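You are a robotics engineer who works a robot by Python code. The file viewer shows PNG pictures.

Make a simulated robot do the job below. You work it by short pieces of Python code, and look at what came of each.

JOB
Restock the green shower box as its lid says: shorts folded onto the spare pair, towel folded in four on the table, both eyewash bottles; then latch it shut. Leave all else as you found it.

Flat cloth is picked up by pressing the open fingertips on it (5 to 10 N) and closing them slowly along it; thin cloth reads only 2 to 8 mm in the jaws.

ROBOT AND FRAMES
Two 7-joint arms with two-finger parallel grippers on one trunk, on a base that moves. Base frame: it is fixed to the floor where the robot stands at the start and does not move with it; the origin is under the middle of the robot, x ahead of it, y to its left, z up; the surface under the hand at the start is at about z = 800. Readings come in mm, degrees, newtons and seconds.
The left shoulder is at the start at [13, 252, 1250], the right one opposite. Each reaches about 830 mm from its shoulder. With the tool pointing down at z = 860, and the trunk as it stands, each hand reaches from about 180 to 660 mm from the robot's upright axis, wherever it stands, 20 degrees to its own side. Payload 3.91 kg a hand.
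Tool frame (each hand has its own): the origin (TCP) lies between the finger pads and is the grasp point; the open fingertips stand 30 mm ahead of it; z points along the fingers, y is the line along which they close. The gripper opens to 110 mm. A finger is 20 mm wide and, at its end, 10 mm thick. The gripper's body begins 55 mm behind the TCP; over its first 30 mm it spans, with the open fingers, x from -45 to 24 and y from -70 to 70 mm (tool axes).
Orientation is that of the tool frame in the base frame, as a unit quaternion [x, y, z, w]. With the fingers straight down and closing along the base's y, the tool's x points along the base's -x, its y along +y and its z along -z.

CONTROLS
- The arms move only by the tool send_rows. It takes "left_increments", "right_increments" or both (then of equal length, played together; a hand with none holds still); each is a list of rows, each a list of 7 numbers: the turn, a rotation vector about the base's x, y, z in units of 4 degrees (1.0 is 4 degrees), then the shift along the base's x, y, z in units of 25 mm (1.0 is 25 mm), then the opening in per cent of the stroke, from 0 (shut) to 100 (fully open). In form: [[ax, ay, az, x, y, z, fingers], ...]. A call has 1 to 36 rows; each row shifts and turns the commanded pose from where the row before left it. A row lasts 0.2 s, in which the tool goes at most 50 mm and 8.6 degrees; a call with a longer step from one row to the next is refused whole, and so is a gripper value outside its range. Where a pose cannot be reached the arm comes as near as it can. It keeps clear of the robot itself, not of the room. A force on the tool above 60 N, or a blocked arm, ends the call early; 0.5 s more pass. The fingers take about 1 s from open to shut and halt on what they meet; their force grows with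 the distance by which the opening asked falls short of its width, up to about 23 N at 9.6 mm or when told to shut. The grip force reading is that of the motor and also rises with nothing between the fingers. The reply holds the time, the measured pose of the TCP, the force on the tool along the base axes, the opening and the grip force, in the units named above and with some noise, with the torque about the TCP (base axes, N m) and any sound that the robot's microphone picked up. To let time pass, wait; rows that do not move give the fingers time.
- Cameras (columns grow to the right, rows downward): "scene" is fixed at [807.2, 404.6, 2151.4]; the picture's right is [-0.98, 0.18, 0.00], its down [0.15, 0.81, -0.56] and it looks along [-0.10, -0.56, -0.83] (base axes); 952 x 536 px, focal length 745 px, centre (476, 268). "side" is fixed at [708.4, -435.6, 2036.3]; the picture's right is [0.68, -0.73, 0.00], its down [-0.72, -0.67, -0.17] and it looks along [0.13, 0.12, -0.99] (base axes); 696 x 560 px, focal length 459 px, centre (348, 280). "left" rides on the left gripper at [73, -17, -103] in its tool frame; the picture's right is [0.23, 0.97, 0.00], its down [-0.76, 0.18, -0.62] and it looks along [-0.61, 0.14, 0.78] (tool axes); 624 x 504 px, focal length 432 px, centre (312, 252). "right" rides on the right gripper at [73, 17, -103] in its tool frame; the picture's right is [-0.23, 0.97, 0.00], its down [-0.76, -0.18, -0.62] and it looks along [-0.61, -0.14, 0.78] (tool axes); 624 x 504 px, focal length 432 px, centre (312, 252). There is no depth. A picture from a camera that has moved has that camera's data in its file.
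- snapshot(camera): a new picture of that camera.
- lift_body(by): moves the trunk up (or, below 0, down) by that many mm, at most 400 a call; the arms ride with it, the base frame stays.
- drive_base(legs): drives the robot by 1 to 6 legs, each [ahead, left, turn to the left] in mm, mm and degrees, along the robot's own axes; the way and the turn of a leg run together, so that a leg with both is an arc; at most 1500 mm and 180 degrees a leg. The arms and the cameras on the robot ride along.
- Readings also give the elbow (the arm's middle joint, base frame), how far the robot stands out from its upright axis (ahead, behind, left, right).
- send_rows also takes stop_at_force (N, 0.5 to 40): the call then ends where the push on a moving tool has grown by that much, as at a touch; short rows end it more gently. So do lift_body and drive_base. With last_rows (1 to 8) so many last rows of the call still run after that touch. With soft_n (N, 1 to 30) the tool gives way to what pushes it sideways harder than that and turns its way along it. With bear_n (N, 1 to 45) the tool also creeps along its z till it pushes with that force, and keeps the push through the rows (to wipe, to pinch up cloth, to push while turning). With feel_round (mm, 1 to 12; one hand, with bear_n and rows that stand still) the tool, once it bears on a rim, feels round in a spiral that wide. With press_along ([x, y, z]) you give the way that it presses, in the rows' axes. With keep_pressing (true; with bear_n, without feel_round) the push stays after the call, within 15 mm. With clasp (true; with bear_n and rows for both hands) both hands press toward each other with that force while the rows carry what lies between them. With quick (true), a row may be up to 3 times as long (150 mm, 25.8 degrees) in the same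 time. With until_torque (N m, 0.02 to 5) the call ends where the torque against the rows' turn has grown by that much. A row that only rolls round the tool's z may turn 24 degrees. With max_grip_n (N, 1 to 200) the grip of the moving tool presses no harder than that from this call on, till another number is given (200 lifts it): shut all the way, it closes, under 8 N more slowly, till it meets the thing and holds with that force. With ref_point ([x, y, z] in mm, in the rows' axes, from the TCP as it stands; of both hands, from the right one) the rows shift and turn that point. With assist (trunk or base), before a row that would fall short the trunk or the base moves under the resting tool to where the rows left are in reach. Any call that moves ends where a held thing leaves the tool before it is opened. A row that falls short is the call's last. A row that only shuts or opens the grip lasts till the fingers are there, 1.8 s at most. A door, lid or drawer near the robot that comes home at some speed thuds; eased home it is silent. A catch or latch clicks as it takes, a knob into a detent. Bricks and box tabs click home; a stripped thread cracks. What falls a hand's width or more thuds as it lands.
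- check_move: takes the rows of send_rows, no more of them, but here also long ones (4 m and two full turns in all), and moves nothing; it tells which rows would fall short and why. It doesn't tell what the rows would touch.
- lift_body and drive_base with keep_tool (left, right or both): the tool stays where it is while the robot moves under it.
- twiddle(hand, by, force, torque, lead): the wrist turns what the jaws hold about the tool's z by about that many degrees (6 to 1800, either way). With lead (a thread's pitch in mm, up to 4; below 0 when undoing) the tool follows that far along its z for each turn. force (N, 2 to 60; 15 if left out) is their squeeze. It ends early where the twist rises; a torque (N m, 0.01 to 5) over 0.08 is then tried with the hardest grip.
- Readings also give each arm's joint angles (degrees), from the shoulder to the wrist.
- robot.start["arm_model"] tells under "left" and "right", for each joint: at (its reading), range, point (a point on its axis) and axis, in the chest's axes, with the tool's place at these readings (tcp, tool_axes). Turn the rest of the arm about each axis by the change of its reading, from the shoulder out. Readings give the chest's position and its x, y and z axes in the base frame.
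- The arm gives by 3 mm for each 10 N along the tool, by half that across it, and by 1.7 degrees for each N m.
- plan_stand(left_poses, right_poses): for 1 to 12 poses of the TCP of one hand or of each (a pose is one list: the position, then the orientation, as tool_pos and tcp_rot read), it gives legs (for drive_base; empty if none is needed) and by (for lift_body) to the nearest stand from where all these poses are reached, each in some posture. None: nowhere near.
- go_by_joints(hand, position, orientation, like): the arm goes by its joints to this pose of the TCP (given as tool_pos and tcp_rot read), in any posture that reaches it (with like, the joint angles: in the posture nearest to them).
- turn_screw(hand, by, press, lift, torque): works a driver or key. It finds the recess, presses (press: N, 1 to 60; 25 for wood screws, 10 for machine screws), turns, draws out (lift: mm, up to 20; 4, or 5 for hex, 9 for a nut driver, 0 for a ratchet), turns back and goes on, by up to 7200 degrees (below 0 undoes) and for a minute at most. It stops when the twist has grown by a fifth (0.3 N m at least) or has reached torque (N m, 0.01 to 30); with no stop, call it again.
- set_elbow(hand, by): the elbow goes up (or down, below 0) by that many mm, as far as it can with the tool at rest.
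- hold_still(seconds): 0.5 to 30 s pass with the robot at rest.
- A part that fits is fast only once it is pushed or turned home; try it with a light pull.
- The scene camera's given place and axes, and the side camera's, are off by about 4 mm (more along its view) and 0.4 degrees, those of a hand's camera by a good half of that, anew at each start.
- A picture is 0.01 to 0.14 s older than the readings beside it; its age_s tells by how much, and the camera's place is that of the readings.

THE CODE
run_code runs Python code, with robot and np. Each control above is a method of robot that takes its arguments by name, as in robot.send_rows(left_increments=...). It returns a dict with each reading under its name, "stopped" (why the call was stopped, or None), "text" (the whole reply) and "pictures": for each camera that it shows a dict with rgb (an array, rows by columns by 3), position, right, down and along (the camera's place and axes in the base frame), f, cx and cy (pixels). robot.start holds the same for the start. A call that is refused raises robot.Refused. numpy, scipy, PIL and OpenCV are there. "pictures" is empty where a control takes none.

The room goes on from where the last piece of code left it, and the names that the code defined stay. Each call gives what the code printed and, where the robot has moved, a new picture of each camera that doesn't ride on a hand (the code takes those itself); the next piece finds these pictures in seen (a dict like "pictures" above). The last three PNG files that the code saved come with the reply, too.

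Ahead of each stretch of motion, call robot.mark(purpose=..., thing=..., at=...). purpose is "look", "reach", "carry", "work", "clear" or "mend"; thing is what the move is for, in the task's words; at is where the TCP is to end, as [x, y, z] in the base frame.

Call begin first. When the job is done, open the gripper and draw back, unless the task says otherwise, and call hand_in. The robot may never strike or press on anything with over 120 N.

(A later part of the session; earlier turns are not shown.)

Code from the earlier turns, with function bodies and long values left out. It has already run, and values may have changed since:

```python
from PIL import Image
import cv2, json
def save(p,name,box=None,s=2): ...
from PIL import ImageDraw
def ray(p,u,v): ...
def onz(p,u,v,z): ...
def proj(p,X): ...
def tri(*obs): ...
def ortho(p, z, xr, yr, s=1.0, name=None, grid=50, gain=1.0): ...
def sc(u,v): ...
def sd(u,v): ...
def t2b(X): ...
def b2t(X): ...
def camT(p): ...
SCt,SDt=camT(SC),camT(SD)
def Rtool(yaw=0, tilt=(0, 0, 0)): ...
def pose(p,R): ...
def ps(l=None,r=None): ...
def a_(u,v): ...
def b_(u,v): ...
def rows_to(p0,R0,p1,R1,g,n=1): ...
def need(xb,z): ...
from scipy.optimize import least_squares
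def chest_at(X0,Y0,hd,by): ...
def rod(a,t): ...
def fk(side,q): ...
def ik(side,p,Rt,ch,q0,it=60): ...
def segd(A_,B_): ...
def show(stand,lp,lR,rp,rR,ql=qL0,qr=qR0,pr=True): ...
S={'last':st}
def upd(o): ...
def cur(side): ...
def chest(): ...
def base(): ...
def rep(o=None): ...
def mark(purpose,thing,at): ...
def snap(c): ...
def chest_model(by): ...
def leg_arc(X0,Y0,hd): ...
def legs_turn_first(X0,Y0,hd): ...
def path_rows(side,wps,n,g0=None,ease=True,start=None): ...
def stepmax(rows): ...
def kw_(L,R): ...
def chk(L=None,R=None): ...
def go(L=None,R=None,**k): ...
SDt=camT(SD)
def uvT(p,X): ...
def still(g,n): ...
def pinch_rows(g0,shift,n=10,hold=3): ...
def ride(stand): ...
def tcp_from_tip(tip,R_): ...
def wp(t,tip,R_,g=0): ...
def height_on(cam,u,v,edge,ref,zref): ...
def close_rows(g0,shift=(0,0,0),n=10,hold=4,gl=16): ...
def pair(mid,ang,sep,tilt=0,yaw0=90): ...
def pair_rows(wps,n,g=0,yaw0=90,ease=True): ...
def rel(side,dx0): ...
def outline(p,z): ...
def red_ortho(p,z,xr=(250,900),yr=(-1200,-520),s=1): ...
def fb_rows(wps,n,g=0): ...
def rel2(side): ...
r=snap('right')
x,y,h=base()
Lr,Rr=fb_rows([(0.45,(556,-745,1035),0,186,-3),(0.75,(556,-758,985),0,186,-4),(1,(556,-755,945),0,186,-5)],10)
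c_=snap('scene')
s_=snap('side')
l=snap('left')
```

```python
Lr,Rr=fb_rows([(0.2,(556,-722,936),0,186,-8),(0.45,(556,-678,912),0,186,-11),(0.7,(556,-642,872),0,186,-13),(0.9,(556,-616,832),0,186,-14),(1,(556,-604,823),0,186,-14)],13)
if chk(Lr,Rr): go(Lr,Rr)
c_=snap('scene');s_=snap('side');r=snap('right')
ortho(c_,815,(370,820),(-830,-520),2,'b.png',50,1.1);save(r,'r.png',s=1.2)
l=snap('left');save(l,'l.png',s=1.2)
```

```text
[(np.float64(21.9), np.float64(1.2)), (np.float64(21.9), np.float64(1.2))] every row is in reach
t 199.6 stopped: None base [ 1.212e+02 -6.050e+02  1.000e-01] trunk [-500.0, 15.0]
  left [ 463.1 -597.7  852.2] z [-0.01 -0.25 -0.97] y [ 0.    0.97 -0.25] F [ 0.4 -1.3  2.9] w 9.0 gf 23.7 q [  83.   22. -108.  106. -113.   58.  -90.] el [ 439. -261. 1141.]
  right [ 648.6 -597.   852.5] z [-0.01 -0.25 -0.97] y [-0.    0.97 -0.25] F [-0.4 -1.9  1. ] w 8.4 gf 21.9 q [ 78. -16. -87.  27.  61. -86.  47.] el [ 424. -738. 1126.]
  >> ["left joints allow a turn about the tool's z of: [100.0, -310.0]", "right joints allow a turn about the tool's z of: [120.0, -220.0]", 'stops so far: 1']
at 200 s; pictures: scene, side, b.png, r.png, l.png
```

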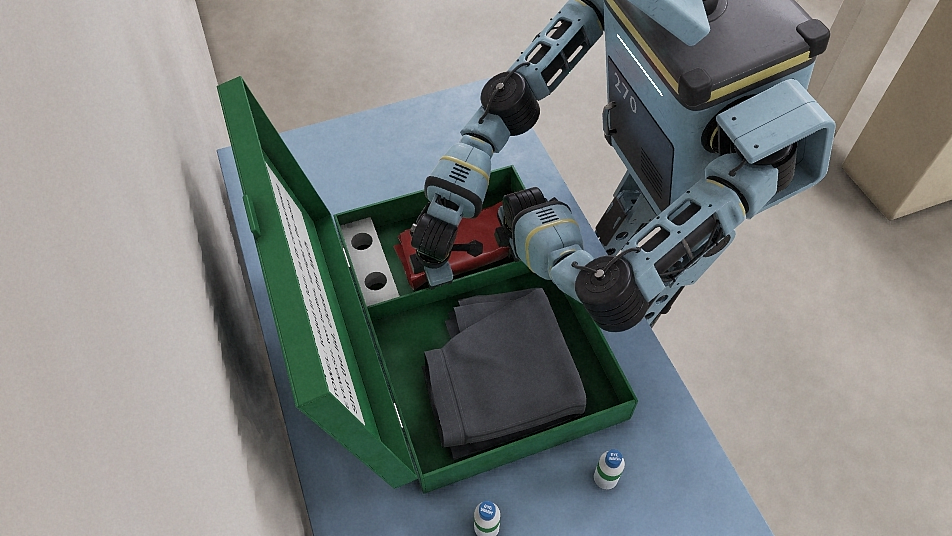

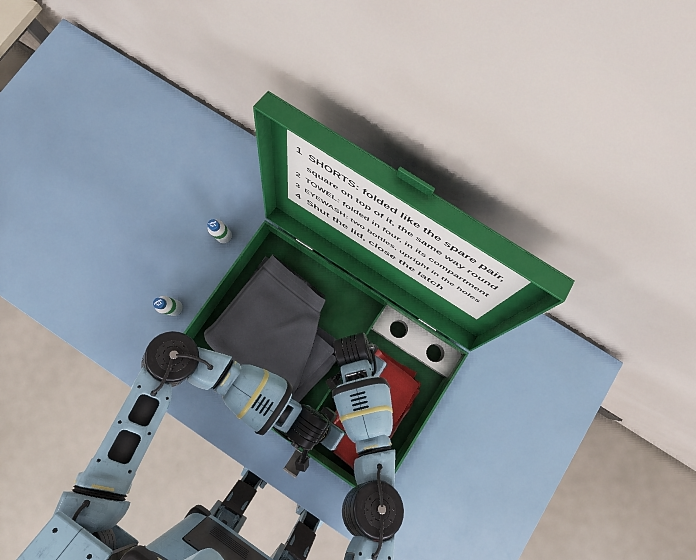

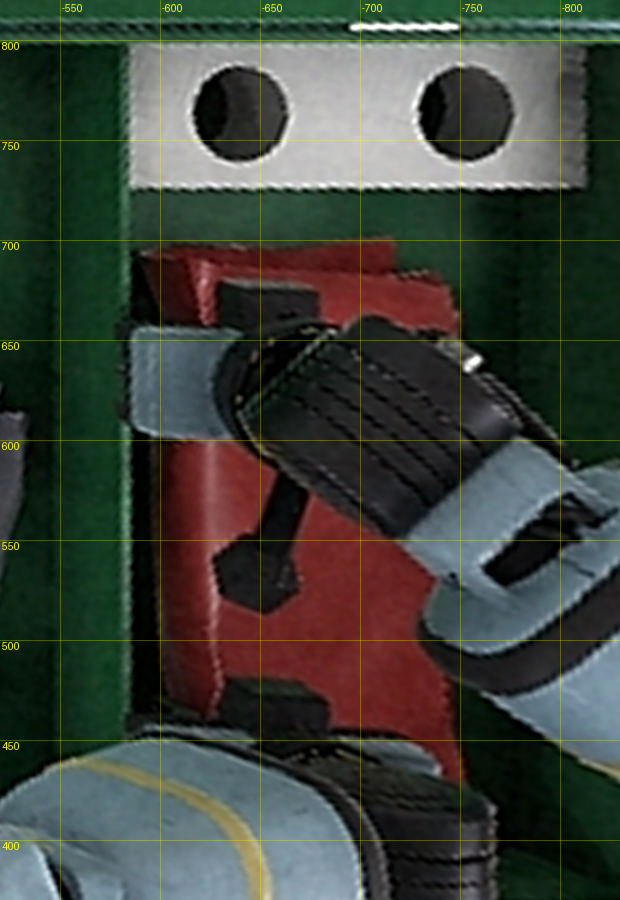

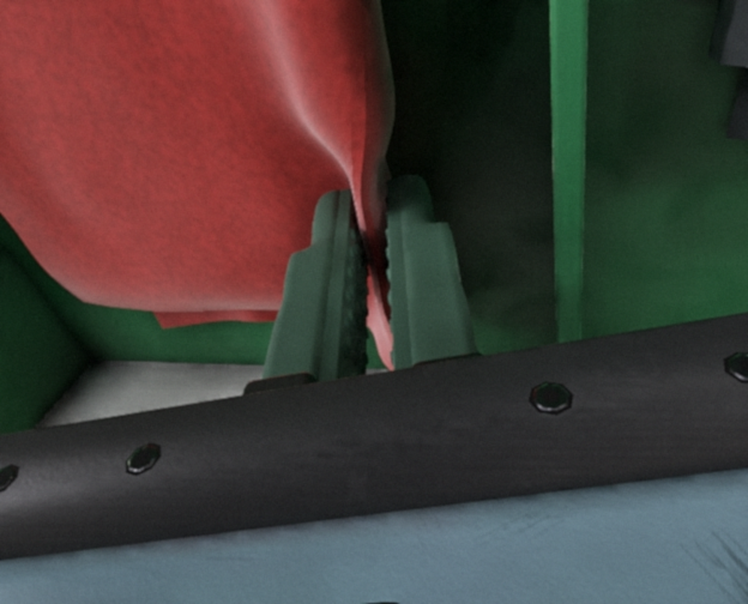

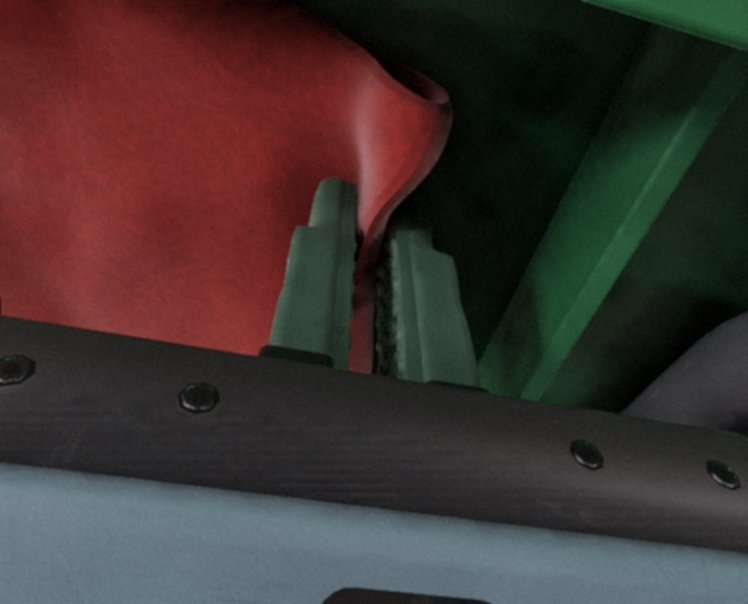

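```python
mark('clear','towel',(640,-620,1010))
Rb=Rtool(0,(0,-25,0))
def rel3(side,end):
    p,R_=cur(side);X=p[0]
    return path_rows(side,[wp(0.14,(X,-602,826),Rtool(0,(-8,0,0)),22),wp(0.34,(X,-590,829),Rtool(0,(-1,0,0)),24),wp(0.55,(X,-588,880),Rtool(0),32),(1,end,Rb,68)],15,g0=14,ease=False)
Lr,Rr=rel3('left',(490,-480,1010)),rel3('right',(620,-690,1010))
if chk(Lr,Rr): go(Lr,Rr)
c_=snap('scene');s_=snap('side');r=snap('right')
ortho(c_,818,(370,820),(-830,-520),2,'b.png',50,1.1);save(r,'r.png',s=1.5);ortho(s_,818,(370,820),(-830,-520),2,'a.png',50,1.1)
```

```text
[(np.float64(29.9), np.float64(3.7)), (np.float64(29.3), np.float64(3.7))] every row is in reach
t 203.1 stopped: None base [ 1.211e+02 -6.049e+02  1.000e-01] trunk [-500.0, 15.0]
  left [ 490.2 -478.5 1009.6] z [ 0.42  0.   -0.91] y [-0.  1.  0.] F [-0.2  0.7 -0.1] w 74.5 gf 0.0 q [ 106.   37. -109.  134. -123.   80.  -77.] el [ 420. -181. 1263.]
  right [ 619.8 -689.2 1009.2] z [ 0.42  0.01 -0.91] y [-0.    1.    0.01] F [-0.1  0.  -0.1] w 75.1 gf 0.0 q [ 86.  26. -83. 104.  53. -87.  76.] el [ 439. -982. 1171.]
  >> ["left joints allow a turn about the tool's z of: [120.0, -280.0]", "right joints allow a turn about the tool's z of: [150.0, -270.0]", 'stops so far: 1']
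at 203 s; pictures: scene, side, b.png, r.png, a.png
```

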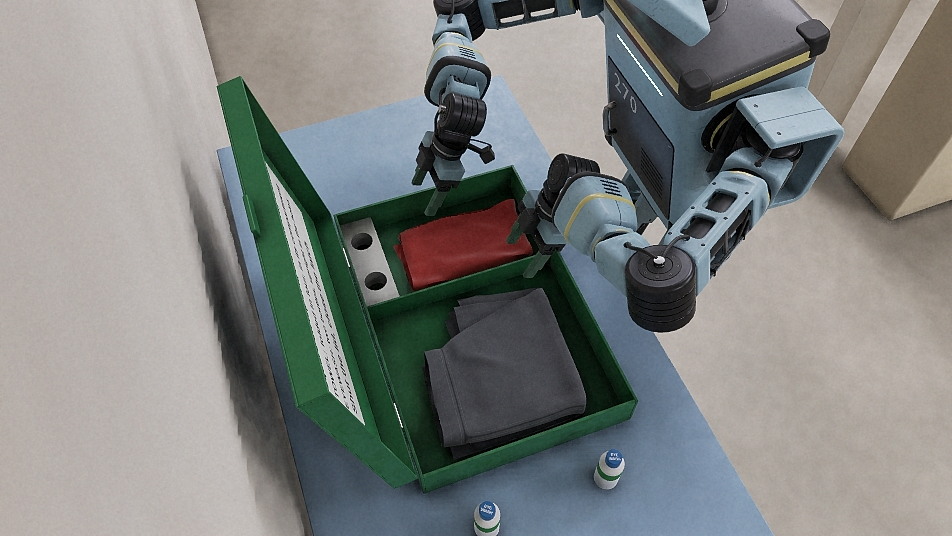

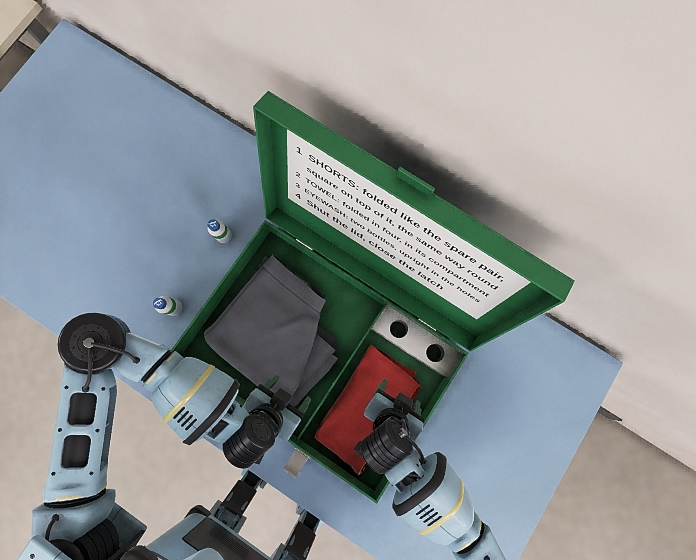

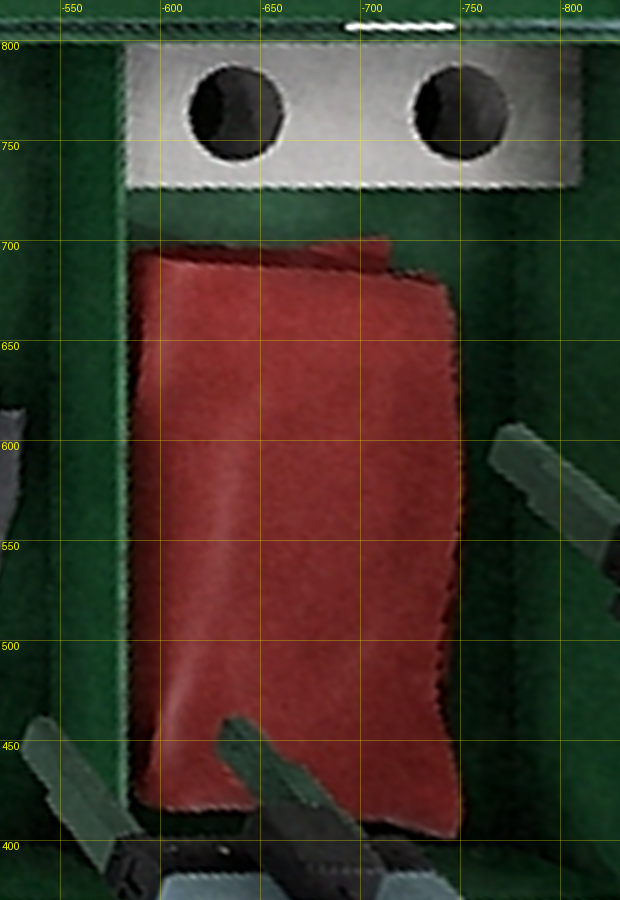

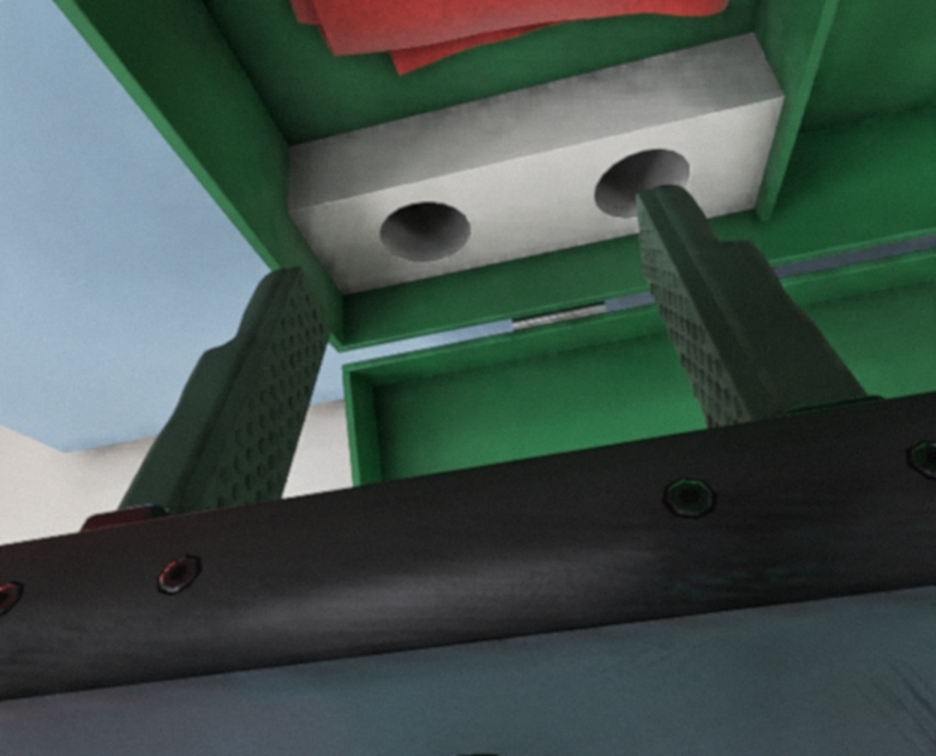

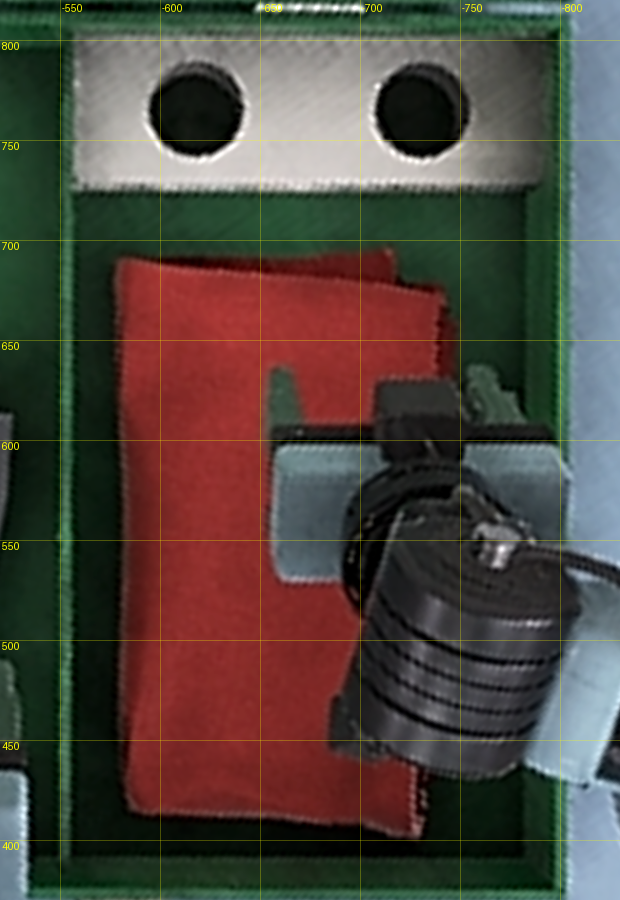

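```python
l=snap('left');R_hole=r;L_hole=l
def fit_hole(p,c,z,rad=23,s=6):
    xr=(c[0]-38,c[0]+38);yr=(c[1]-38,c[1]+38)
    im=np.array(ortho(p,z,xr,yr,s,None,0)).astype(float).mean(-1);im=cv2.GaussianBlur(im,(0,0),2)
    cen=np.array([38*s,38*s],float)
    for it in range(3):
        P=[]
        for a in np.linspace(0,2*np.pi,72,endpoint=False):
            rs=np.arange(rad-7,rad+7,0.1)*s;pp=cen+np.outer(rs,[np.cos(a),np.sin(a)])
            v=cv2.remap(im.astype(np.float32),pp[:,1:2].astype(np.float32),pp[:,0:1].astype(np.float32),cv2.INTER_LINEAR)[:,0]
            g=np.gradient(cv2.GaussianBlur(v[:,None],(1,0),0,sigmaY=3)[:,0]) if False else np.gradient(np.convolve(v,np.ones(7)/7,'same'))
            g[:6]=0;g[-6:]=0;P.append(pp[g.argmax()])
        P=np.array(P);o=least_squares(lambda x:np.linalg.norm(P-x[:2],axis=1)-x[2],[*cen,rad*s],loss='cauchy',f_scale=0.5*s);cen=o.x[:2]
    return np.array([xr[1]-cen[0]/s,yr[1]-cen[1]/s,z]),o.x[2]/s*2
HO={}
for nm,c in(('L',(764,-616)),('R',(764,-726))):
    ob=[]
    for cn,p in(('scene',c_),('side',s_),('right',r)):
        X,d=fit_hole(p,c,850);print(nm,cn,X.round(1),round(d,1));ob.append(uvT(p,X))
    HO[nm]=tri(*ob)[0];print(nm,tri(*ob),tri(ob[0],ob[1]))
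ortho(r,850,(700,830),(-800,-540),4,'r.png',10,1.1);save(l,'l.png',s=1.2)
```

```text
L scene [ 765.8 -616.4  850. ] 46.3
L side [ 761.9 -616.2  850. ] 46.1
L right [ 771.5 -615.5  850. ] 46.9
L (array([ 764.4, -615.8,  853.6]), [2.2, 2.9, 2.1]) (array([ 763.9, -616.9,  848.2]), [1.9, 1.9])
R scene [ 765.9 -726.1  850. ] 46.2
R side [ 761.3 -726.2  850. ] 46.0
R right [ 771.3 -727.   850. ] 46.8
R (array([ 764.1, -725.1,  853.9]), [2.7, 3.2, 1.8]) (array([ 763.7, -727.3,  847.1]), [2.1, 2.1])
at 203 s; pictures: r.png, l.png
```

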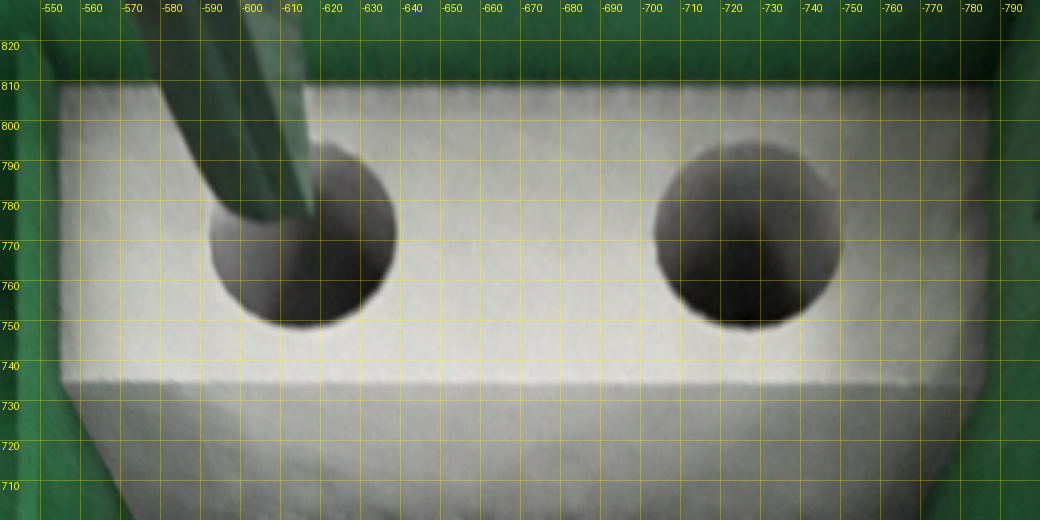

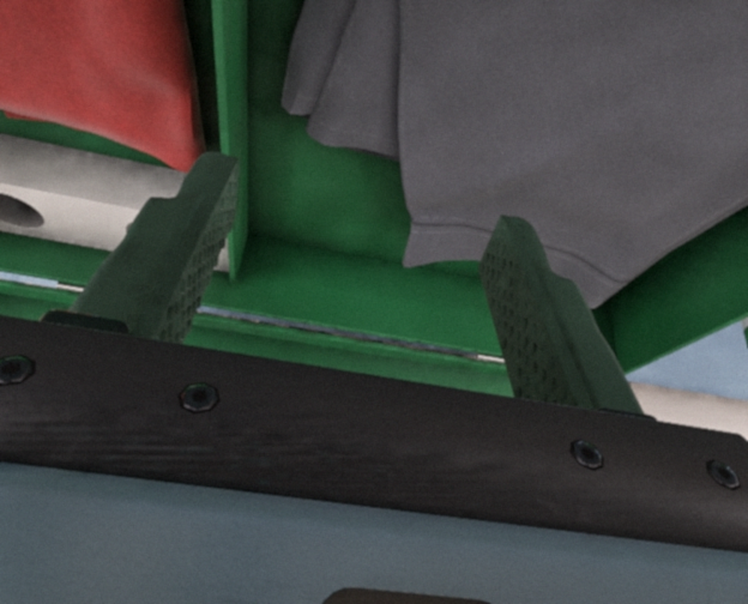

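```python
ql,qr=show((115,-200,0,0),(720,-77,895),Rb,(484,-84,895),Rb,S['last']['left_joint angles'],S['last']['right_joint angles'])
show((140,-670,0,0),(768,-616,900),Rb,(768,-726,900),Rb,ql,qr)
mark('reach','eyewash bottles',(720,-77,897))
rep(robot.drive_base(legs=[leg_arc(115,-205,0)]))
Lr=path_rows('left',[(0.5,(620,-70,1010),Rb,70),(1,(687,-77,968),Rb,70)],11)
Rr=path_rows('right',[(0.5,(500,-250,1010),Rb,70),(1,(451,-84,968),Rb,70)],11)
chk(Lr,Rr)
```

```text
(115, -200, 0, 0) L [  92.   18. -111.   70. -115.   53. -114.] 0 0 el [ 448.  130. 1194.] | R [ 73.  -5. -96.  90.  38. -91.  98.] 0 0 el [ 419. -391. 1096.] gap 189
(140, -670, 0, 0) L [  90.    5. -109.   54. -110.   54. -118.] 0 0 el [ 481. -416. 1183.] | R [ 81.   7. -88.  55.  54. -63.  56.] 0 0 el [ 469. -933. 1141.] gap 110
t 206.9 stopped: None base [ 110.2 -211.2    0.3] trunk [-499.0, 15.0]
  left [ 481.4  -80.2 1009.3] z [ 0.43  0.   -0.91] y [-0.01  1.   -0.  ] F [-0.5  1.  -0.2] w 74.5 gf 0.3 q [ 106.   37. -109.  134. -124.   80.  -76.] el [ 412.  216. 1263.]
  right [ 612.6 -290.1 1009.7] z [ 0.42  0.01 -0.91] y [-0.01  1.    0.01] F [-0.3  0.1  0. ] w 75.1 gf 0.0 q [ 86.  26. -83. 104.  53. -87.  76.] el [ 434. -584. 1171.]
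  >> ['stops so far: 1']
[(np.float64(28.6), np.float64(0.1)), (np.float64(38.8), np.float64(0.1))] every row is in reach
at 207 s; pictures: scene, side
```

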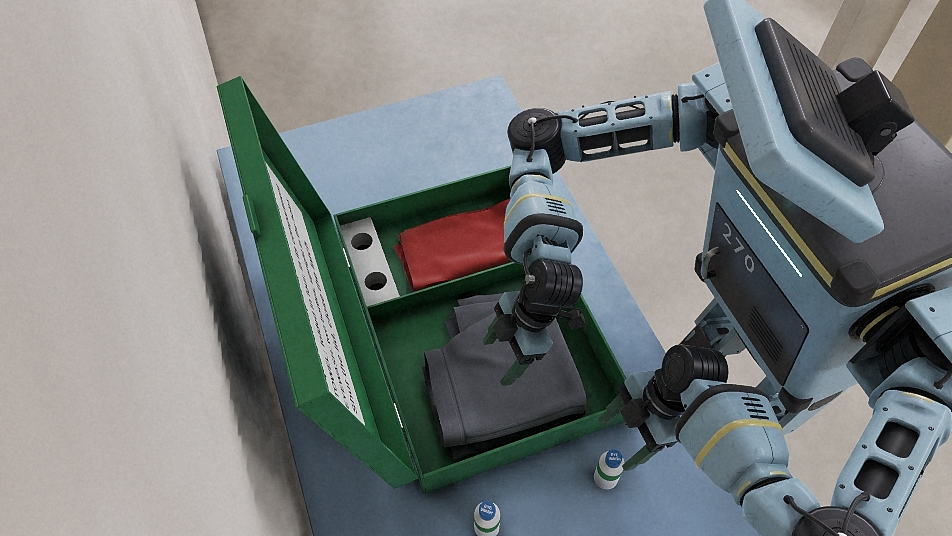

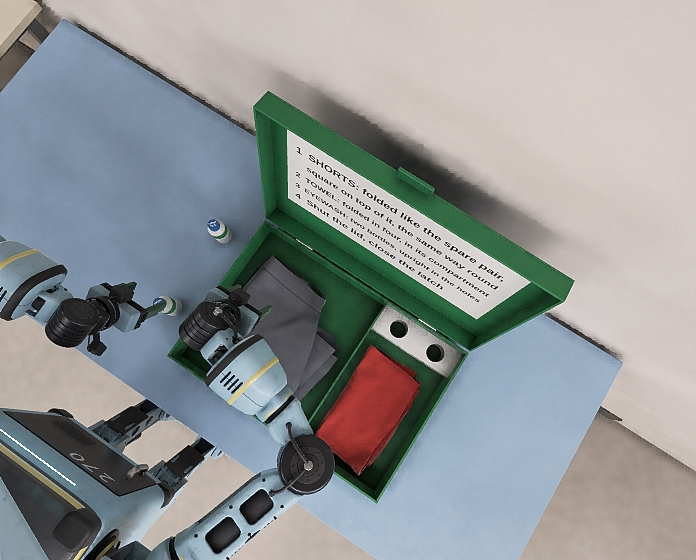

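```python
L_pre=snap('left')
go(Lr,Rr)
l=snap('left');r=snap('right');save(l,'l.png',s=2);save(r,'r.png',s=2)
print(l['position'],r['position'])
```

```text
t 209.6 stopped: None base [ 110.3 -211.5    0.3] trunk [-499.0, 15.0]
  left [687.5 -78.1 968.3] z [ 0.43 -0.   -0.91] y [ 0.  1. -0.] F [-0.4  0.8 -0.4] w 77.7 gf 0.1 q [ 100.   26. -108.   88. -115.   61. -109.] el [ 438.  163. 1236.]
  right [451.2 -84.8 967.6] z [ 0.42 -0.   -0.91] y [ 0.  1. -0.] F [-0.5 -0.3  0.1] w 78.0 gf 0.1 q [  78.   -8.  -91.   99.   44. -102.  103.] el [ 431. -387. 1123.]
  >> ["left joints allow a turn about the tool's z of: [70.0, -320.0]", "right joints allow a turn about the tool's z of: [90.0, -220.0]", 'stops so far: 1']
[ 577.2770413   -95.45086479 1031.6       ] [ 342.74276216  -67.3204203  1030.4       ]
at 210 s; pictures: scene, side, l.png, r.png
```

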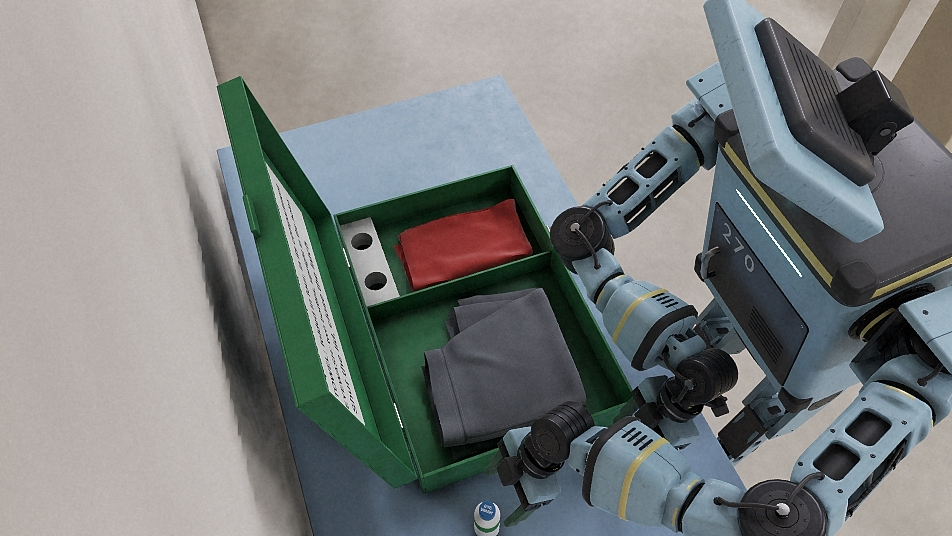

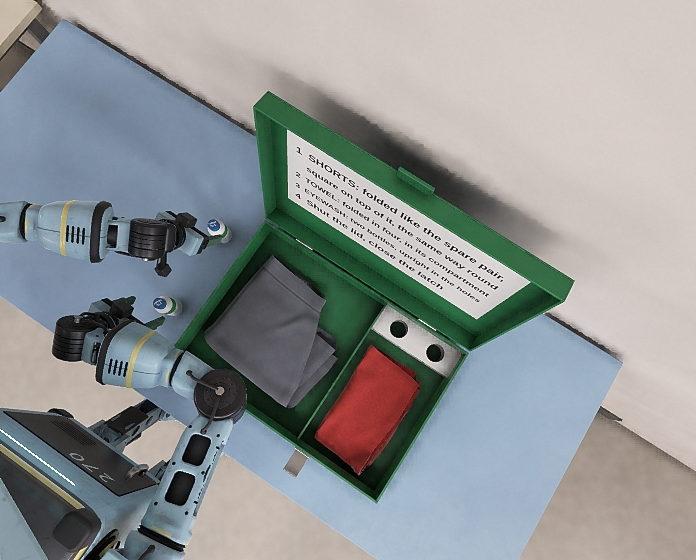

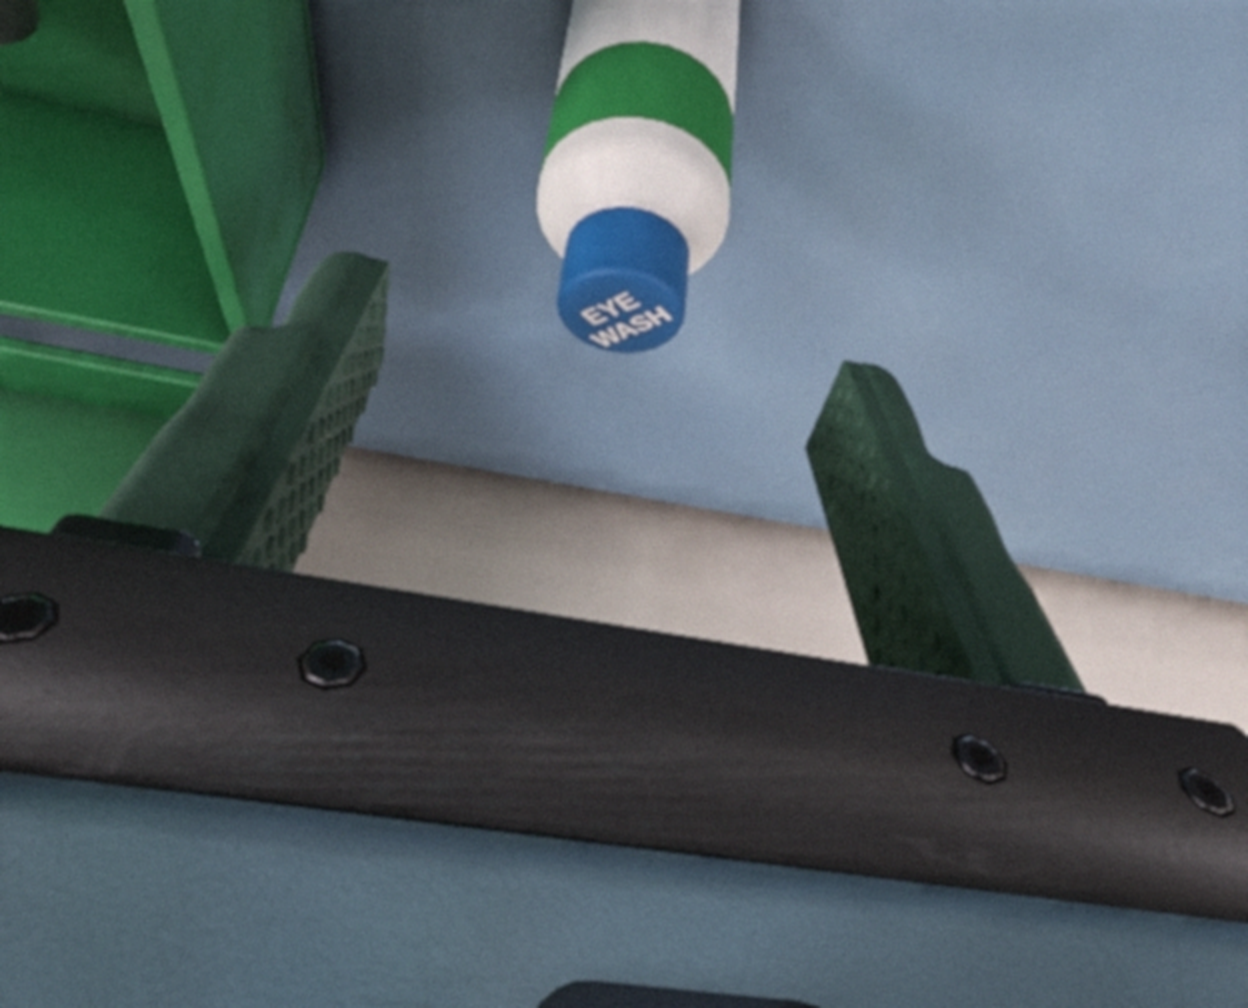

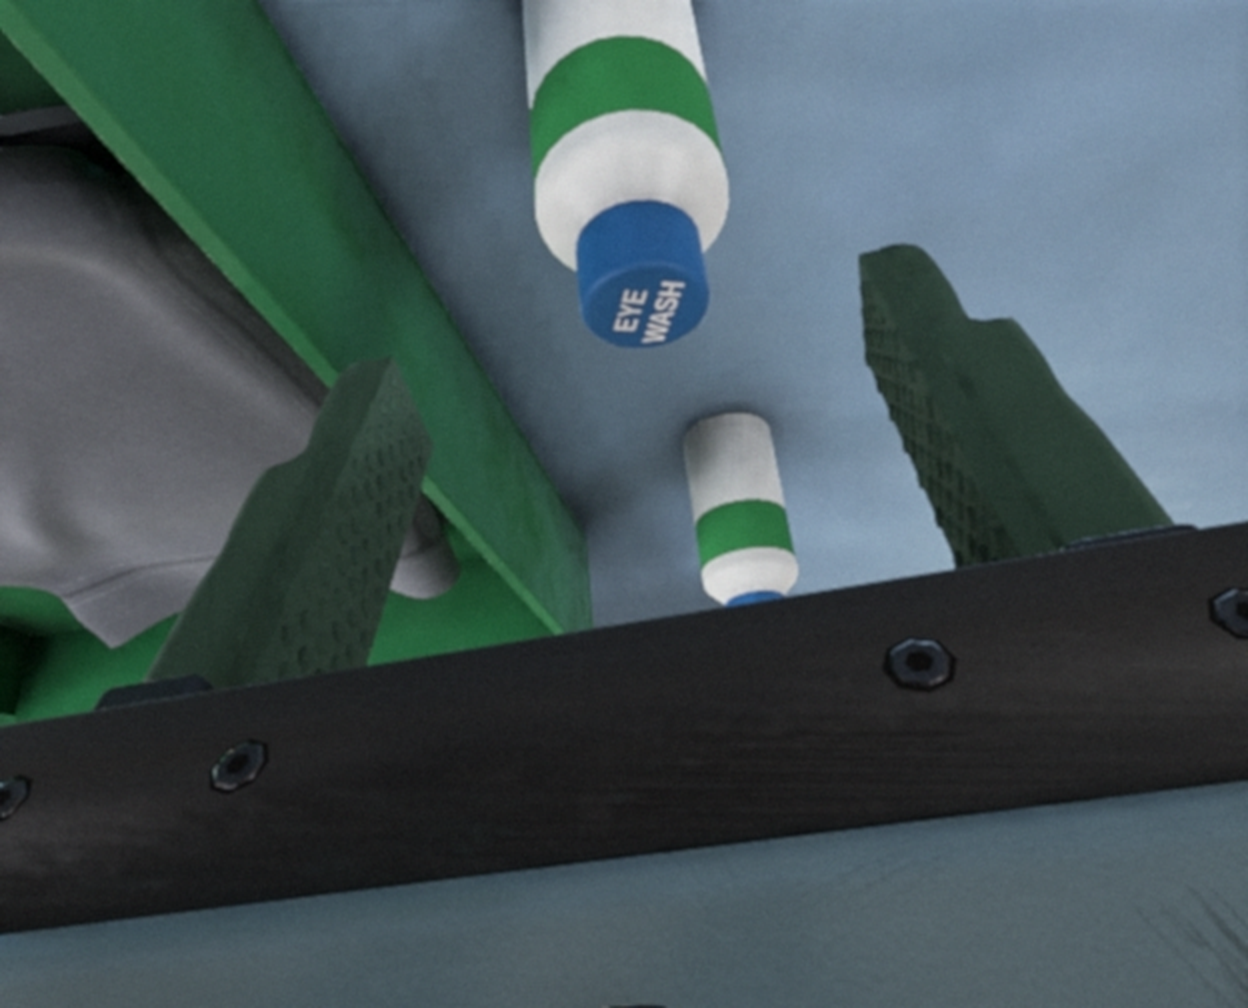

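```python
print('far cap',tri((l,311.5,155),sc(862,1376)[:0]+(SCt,200+862/3,50+1376/3),(SDt,469/2.2,494/2.2)))
print('near cap',tri((r,322,152.5),(SCt,200+1243/3,50+1222/3),(SDt,349/2.2,666/2.2)))
for z in(910,913,916): print(z,onz(l,311.5,155,z).round(1),onz(r,322,152.5,z).round(1))
def overlay(p,c,circles,name,s=2):
    im=Image.fromarray(p['rgb']).resize((624*s,504*s),Image.LANCZOS);d=ImageDraw.Draw(im)
    for z,rad in circles:
        a=np.linspace(0,2*np.pi,60);uv=proj(p,np.c_[c[0]+rad*np.cos(a),c[1]+rad*np.sin(a),np.full(60,z)])*s
        d.line([tuple(x) for x in uv],fill=(255,0,0),width=1)
    im.crop((400,0,900,420)).resize((1000,840)).save(name)
cl=onz(l,311.5,155,913);cr=onz(r,322,152.5,913)
overlay(l,cl,[(913,13.5),(895,13.5),(880,21.5),(870,21.5),(845,21.5)],'l.png');overlay(r,cr,[(913,13.5),(895,13.5),(880,21.5),(870,21.5),(845,21.5)],'r.png')
```

```text
far cap (array([720. , -77.4, 913.3]), [1.0, 1.1, 1.2])
near cap (array([484.3, -83. , 912. ]), [0.9, 0.6, 0.7])
910 [725.2 -77.3 910. ] [487.  -82.5 910. ]
913 [721.6 -77.8 913. ] [483.4 -82.1 913. ]
916 [717.9 -78.2 916. ] [479.8 -81.7 916. ]
at 210 s; pictures: l.png, r.png
```

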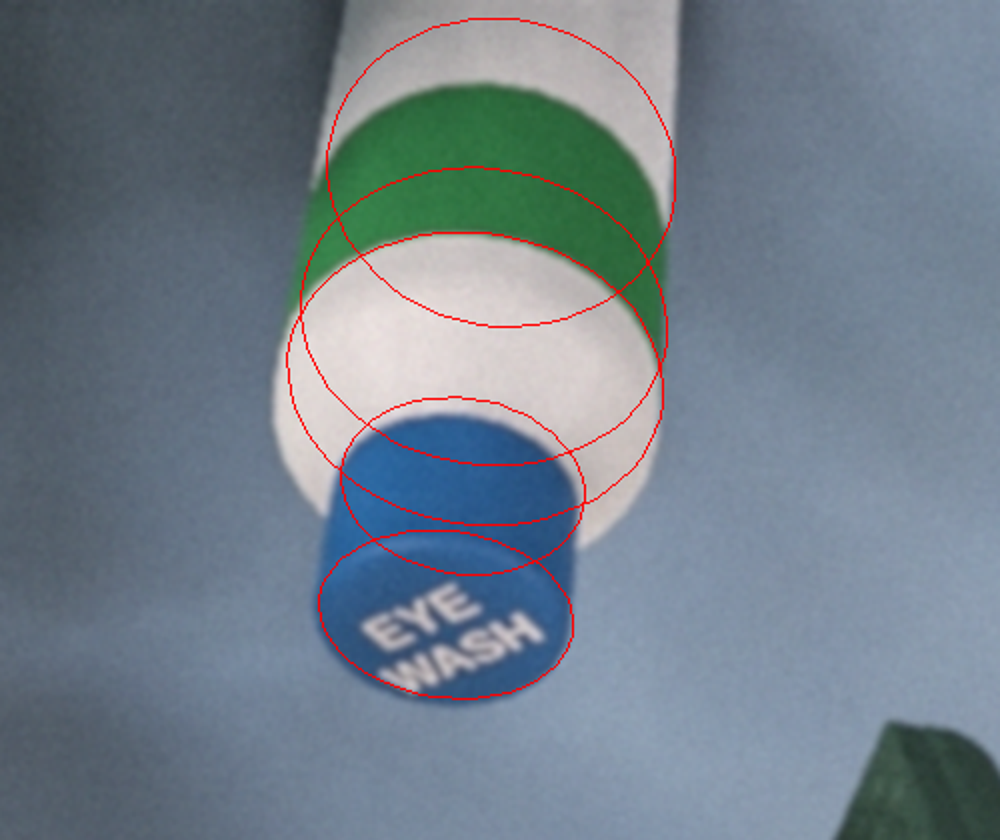

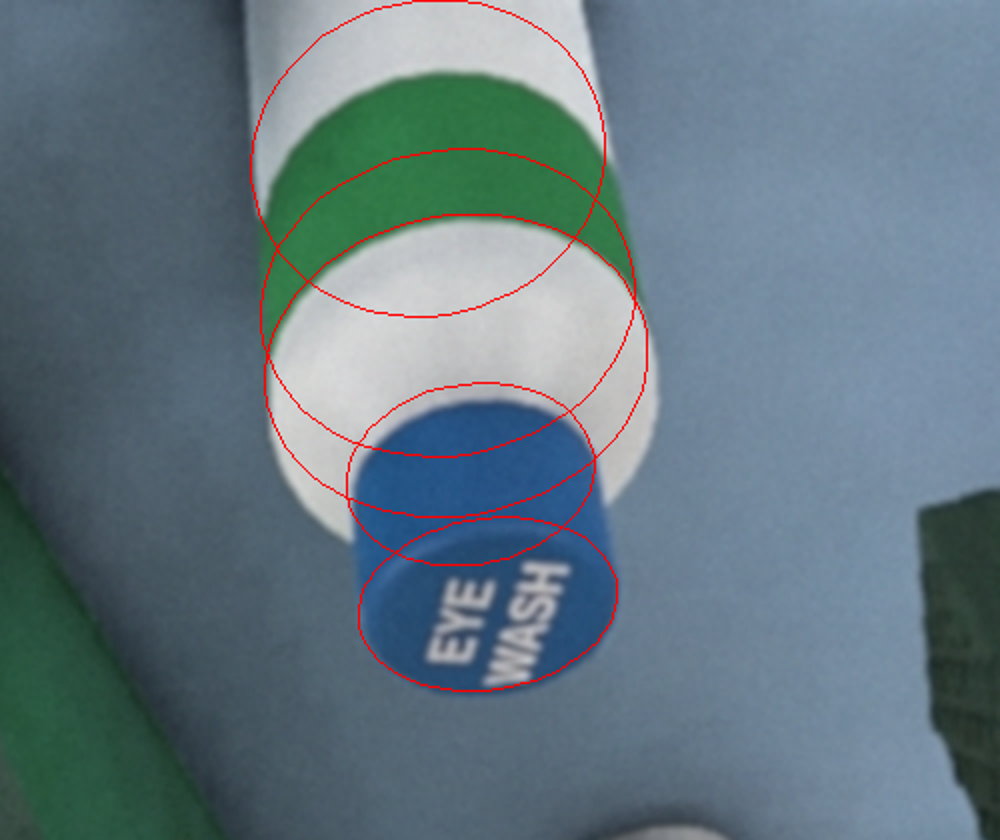

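```python
Lr=path_rows('left',[(1,(716,-78,891),Rb,55)],7)
Rr=path_rows('right',[(1,(478,-82.3,891),Rb,55)],7)
if chk(Lr,Rr):
    go(Lr,Rr)
    go(still(44,1)+still(0,2),still(44,1)+still(0,2))
l=snap('left');r=snap('right');save(l,'l.png',s=1.5);save(r,'r.png',s=1.5)
GR={s:cur(s) for s in('left','right')};l_g,r_g=l,r
```

```text
[(np.float64(14.6), np.float64(0.0)), (np.float64(14.4), np.float64(0.0))] every row is in reach
t 211.4 stopped: None base [ 110.3 -211.5    0.3] trunk [-499.0, 15.0]
  left [716.1 -77.8 890.5] z [ 0.42  0.01 -0.91] y [-0.    1.    0.01] F [-0.6  0.8 -0.2] w 60.6 gf 0.1 q [  92.   20. -110.   72. -116.   54. -114.] el [ 446.  128. 1188.]
  right [478.3 -82.3 891.4] z [ 0.42 -0.   -0.91] y [ 0.  1. -0.] F [-0.3  0.1  0. ] w 62.1 gf 0.0 q [ 74.  -8. -98.  88.  39. -90. 100.] el [ 420. -387. 1099.]
  >> ["left joints allow a turn about the tool's z of: [60.0, -320.0]", "right joints allow a turn about the tool's z of: [100.0, -160.0]", 'stops so far: 1']
t 212.5 stopped: None base [ 110.3 -211.5    0.3] trunk [-499.0, 15.0]
  left [716.  -77.7 890.6] z [ 0.42  0.01 -0.91] y [0.   1.   0.01] F [-0.3  1.  -0.2] w 42.6 gf 22.5 q [  92.   20. -110.   72. -116.   54. -114.] el [ 445.  129. 1188.]
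  right [478.3 -82.4 891.4] z [ 0.42 -0.   -0.91] y [ 0.  1. -0.] F [-0.4 -0.1  0. ] w 42.3 gf 22.8 q [ 74.  -8. -98.  88.  39. -90. 100.] el [ 420. -387. 1098.]
  >> ["left joints allow a turn about the tool's z of: [60.0, -320.0]", "right joints allow a turn about the tool's z of: [100.0, -160.0]", 'stops so far: 1']
at 213 s; pictures: scene, side, l.png, r.png
```

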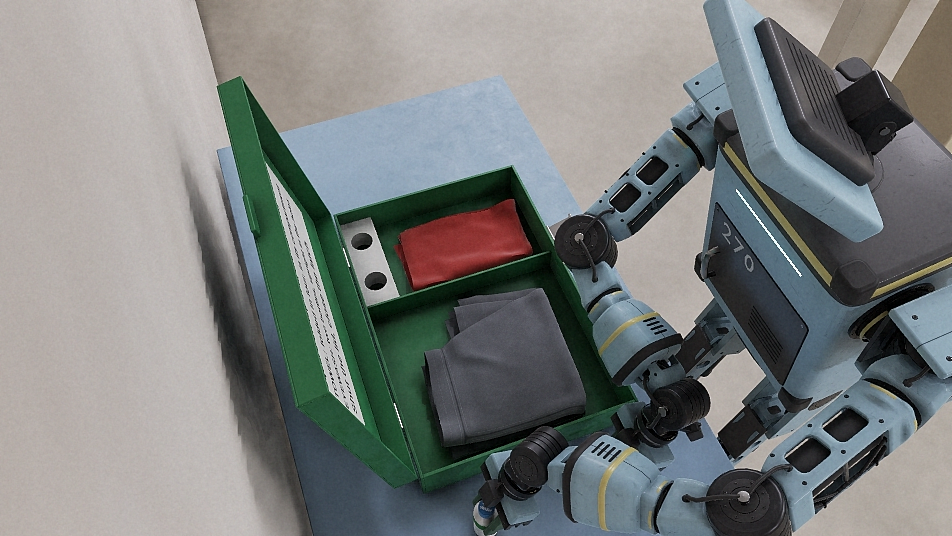

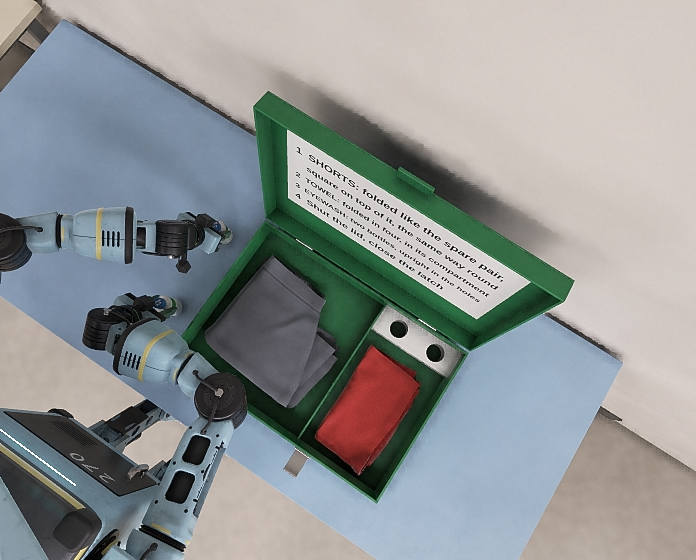

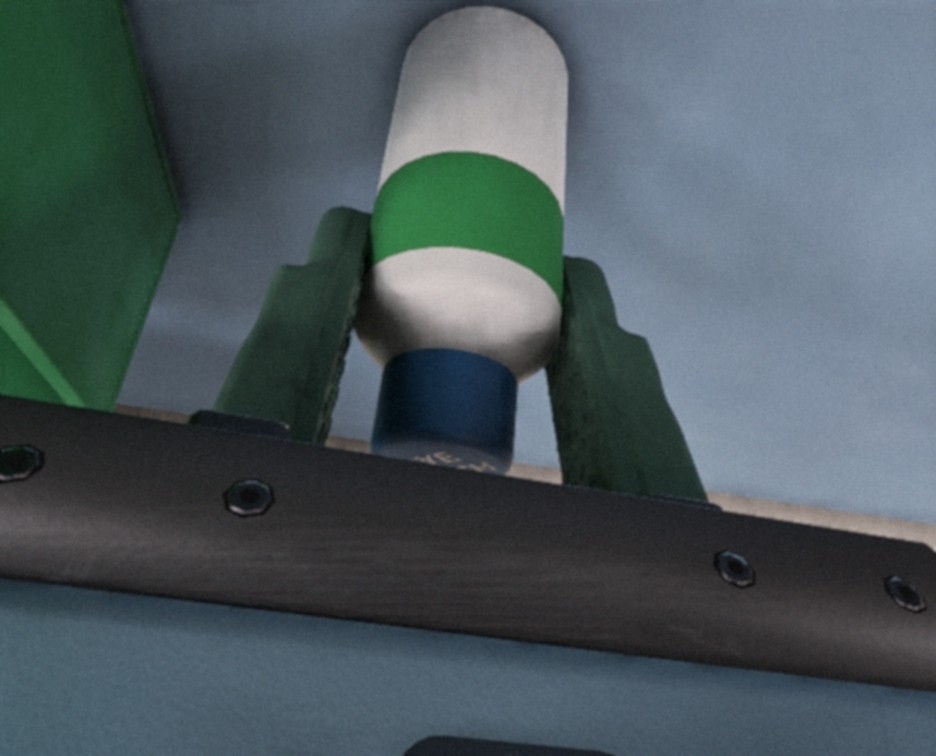

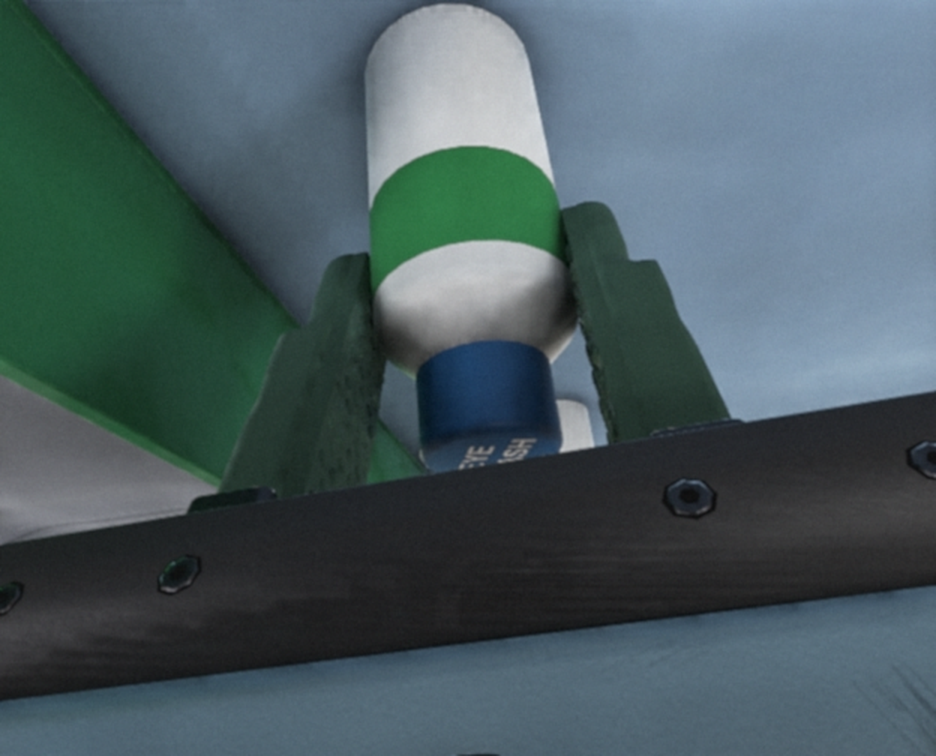

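```python
mark('carry','eyewash bottles',(762,-726,897))
Lr=path_rows('left',[(0.45,(712,-74,990),Rb,0),(1,(650,-50,1015),Rb,0)],12)
Rr=path_rows('right',[(0.42,(480,-90,1000),Rb,0),(0.72,(530,-230,1015),Rb,0),(1,(660,-275,1015),Rb,0)],12)
if chk(Lr,Rr):
    go(Lr,Rr)
    rep(robot.drive_base(legs=[leg_arc(142,-660,0)]))
l=snap('left');r=snap('right');save(l,'l.png',s=1.5);save(r,'r.png',s=1.5)
```

```text
[(np.float64(21.9), np.float64(0.1)), (np.float64(64.1), np.float64(0.0))] every row is in reach
Traceback (most recent call last):
  File "code72", line 6, in <module>
    go(Lr,Rr)
    ~~^^^^^^^
  File "code14", line 29, in go
    o=robot.send_rows(**kw_(L,R),**k)
Refused: row 7 steps farther than a row can; nothing moved
at 213 s; pictures: scene, side
```

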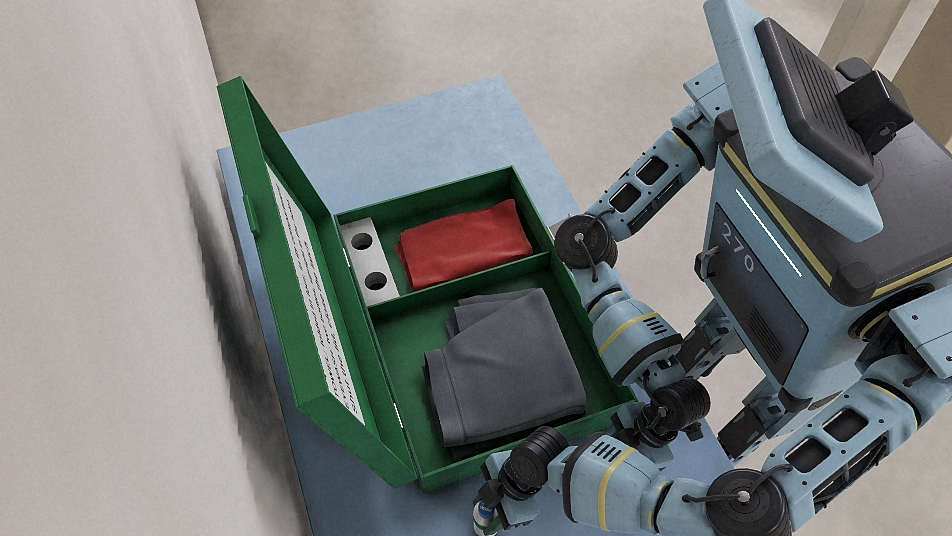

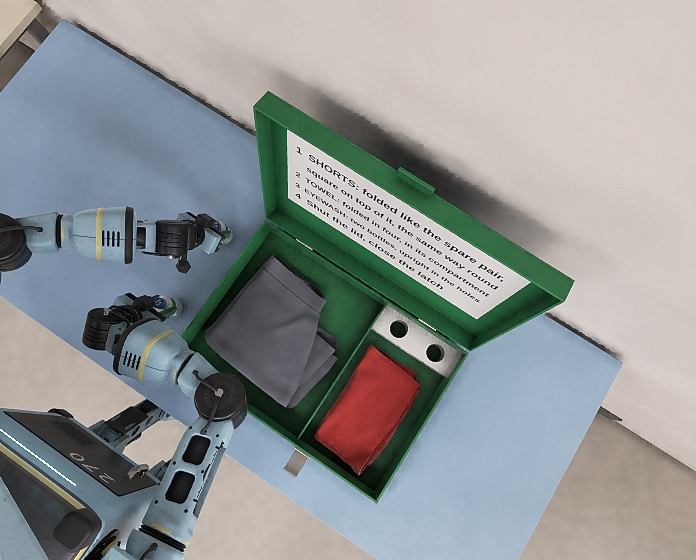

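```python
print(cur('left'), cur('right'), base())
n=18
Lr=path_rows('left',[(0.45,(712,-74,990),Rb,0),(1,(650,-50,1015),Rb,0)],n)
Rr=path_rows('right',[(0.42,(480,-90,1000),Rb,0),(0.72,(530,-230,1015),Rb,0),(1,(660,-275,1015),Rb,0)],n)
chk(Lr,Rr)
p=snap('scene'); save(p,'sc.png')
p2=snap('side'); save(p2,'sd.png')
```

```text
(array([716.02168774, -77.7076102 , 890.6       ]), Rotation.from_matrix(array([[-0.90661843,  0.00121767,  0.4219497 ],
                            [ 0.00428998,  0.99997075,  0.0063319 ],
                            [-0.42192965,  0.00755078, -0.90659713]]))) (array([478.25249503, -82.40558837, 891.4       ]), Rotation.from_matrix(array([[-9.06167059e-01,  1.46302731e-03,  4.22917393e-01],
                            [ 1.53228240e-04,  9.99995087e-01, -3.13103636e-03],
                            [-4.22919896e-01, -2.77243912e-03, -9.06162830e-01]]))) (np.float64(110.31680186868124), np.float64(-211.46265208179463), 0.29999999999999893)
[(np.float64(14.6), np.float64(0.1)), (np.float64(44.8), np.float64(0.0))] every row is in reach
at 213 s; pictures: scene, side, sc.png, sd.png
```

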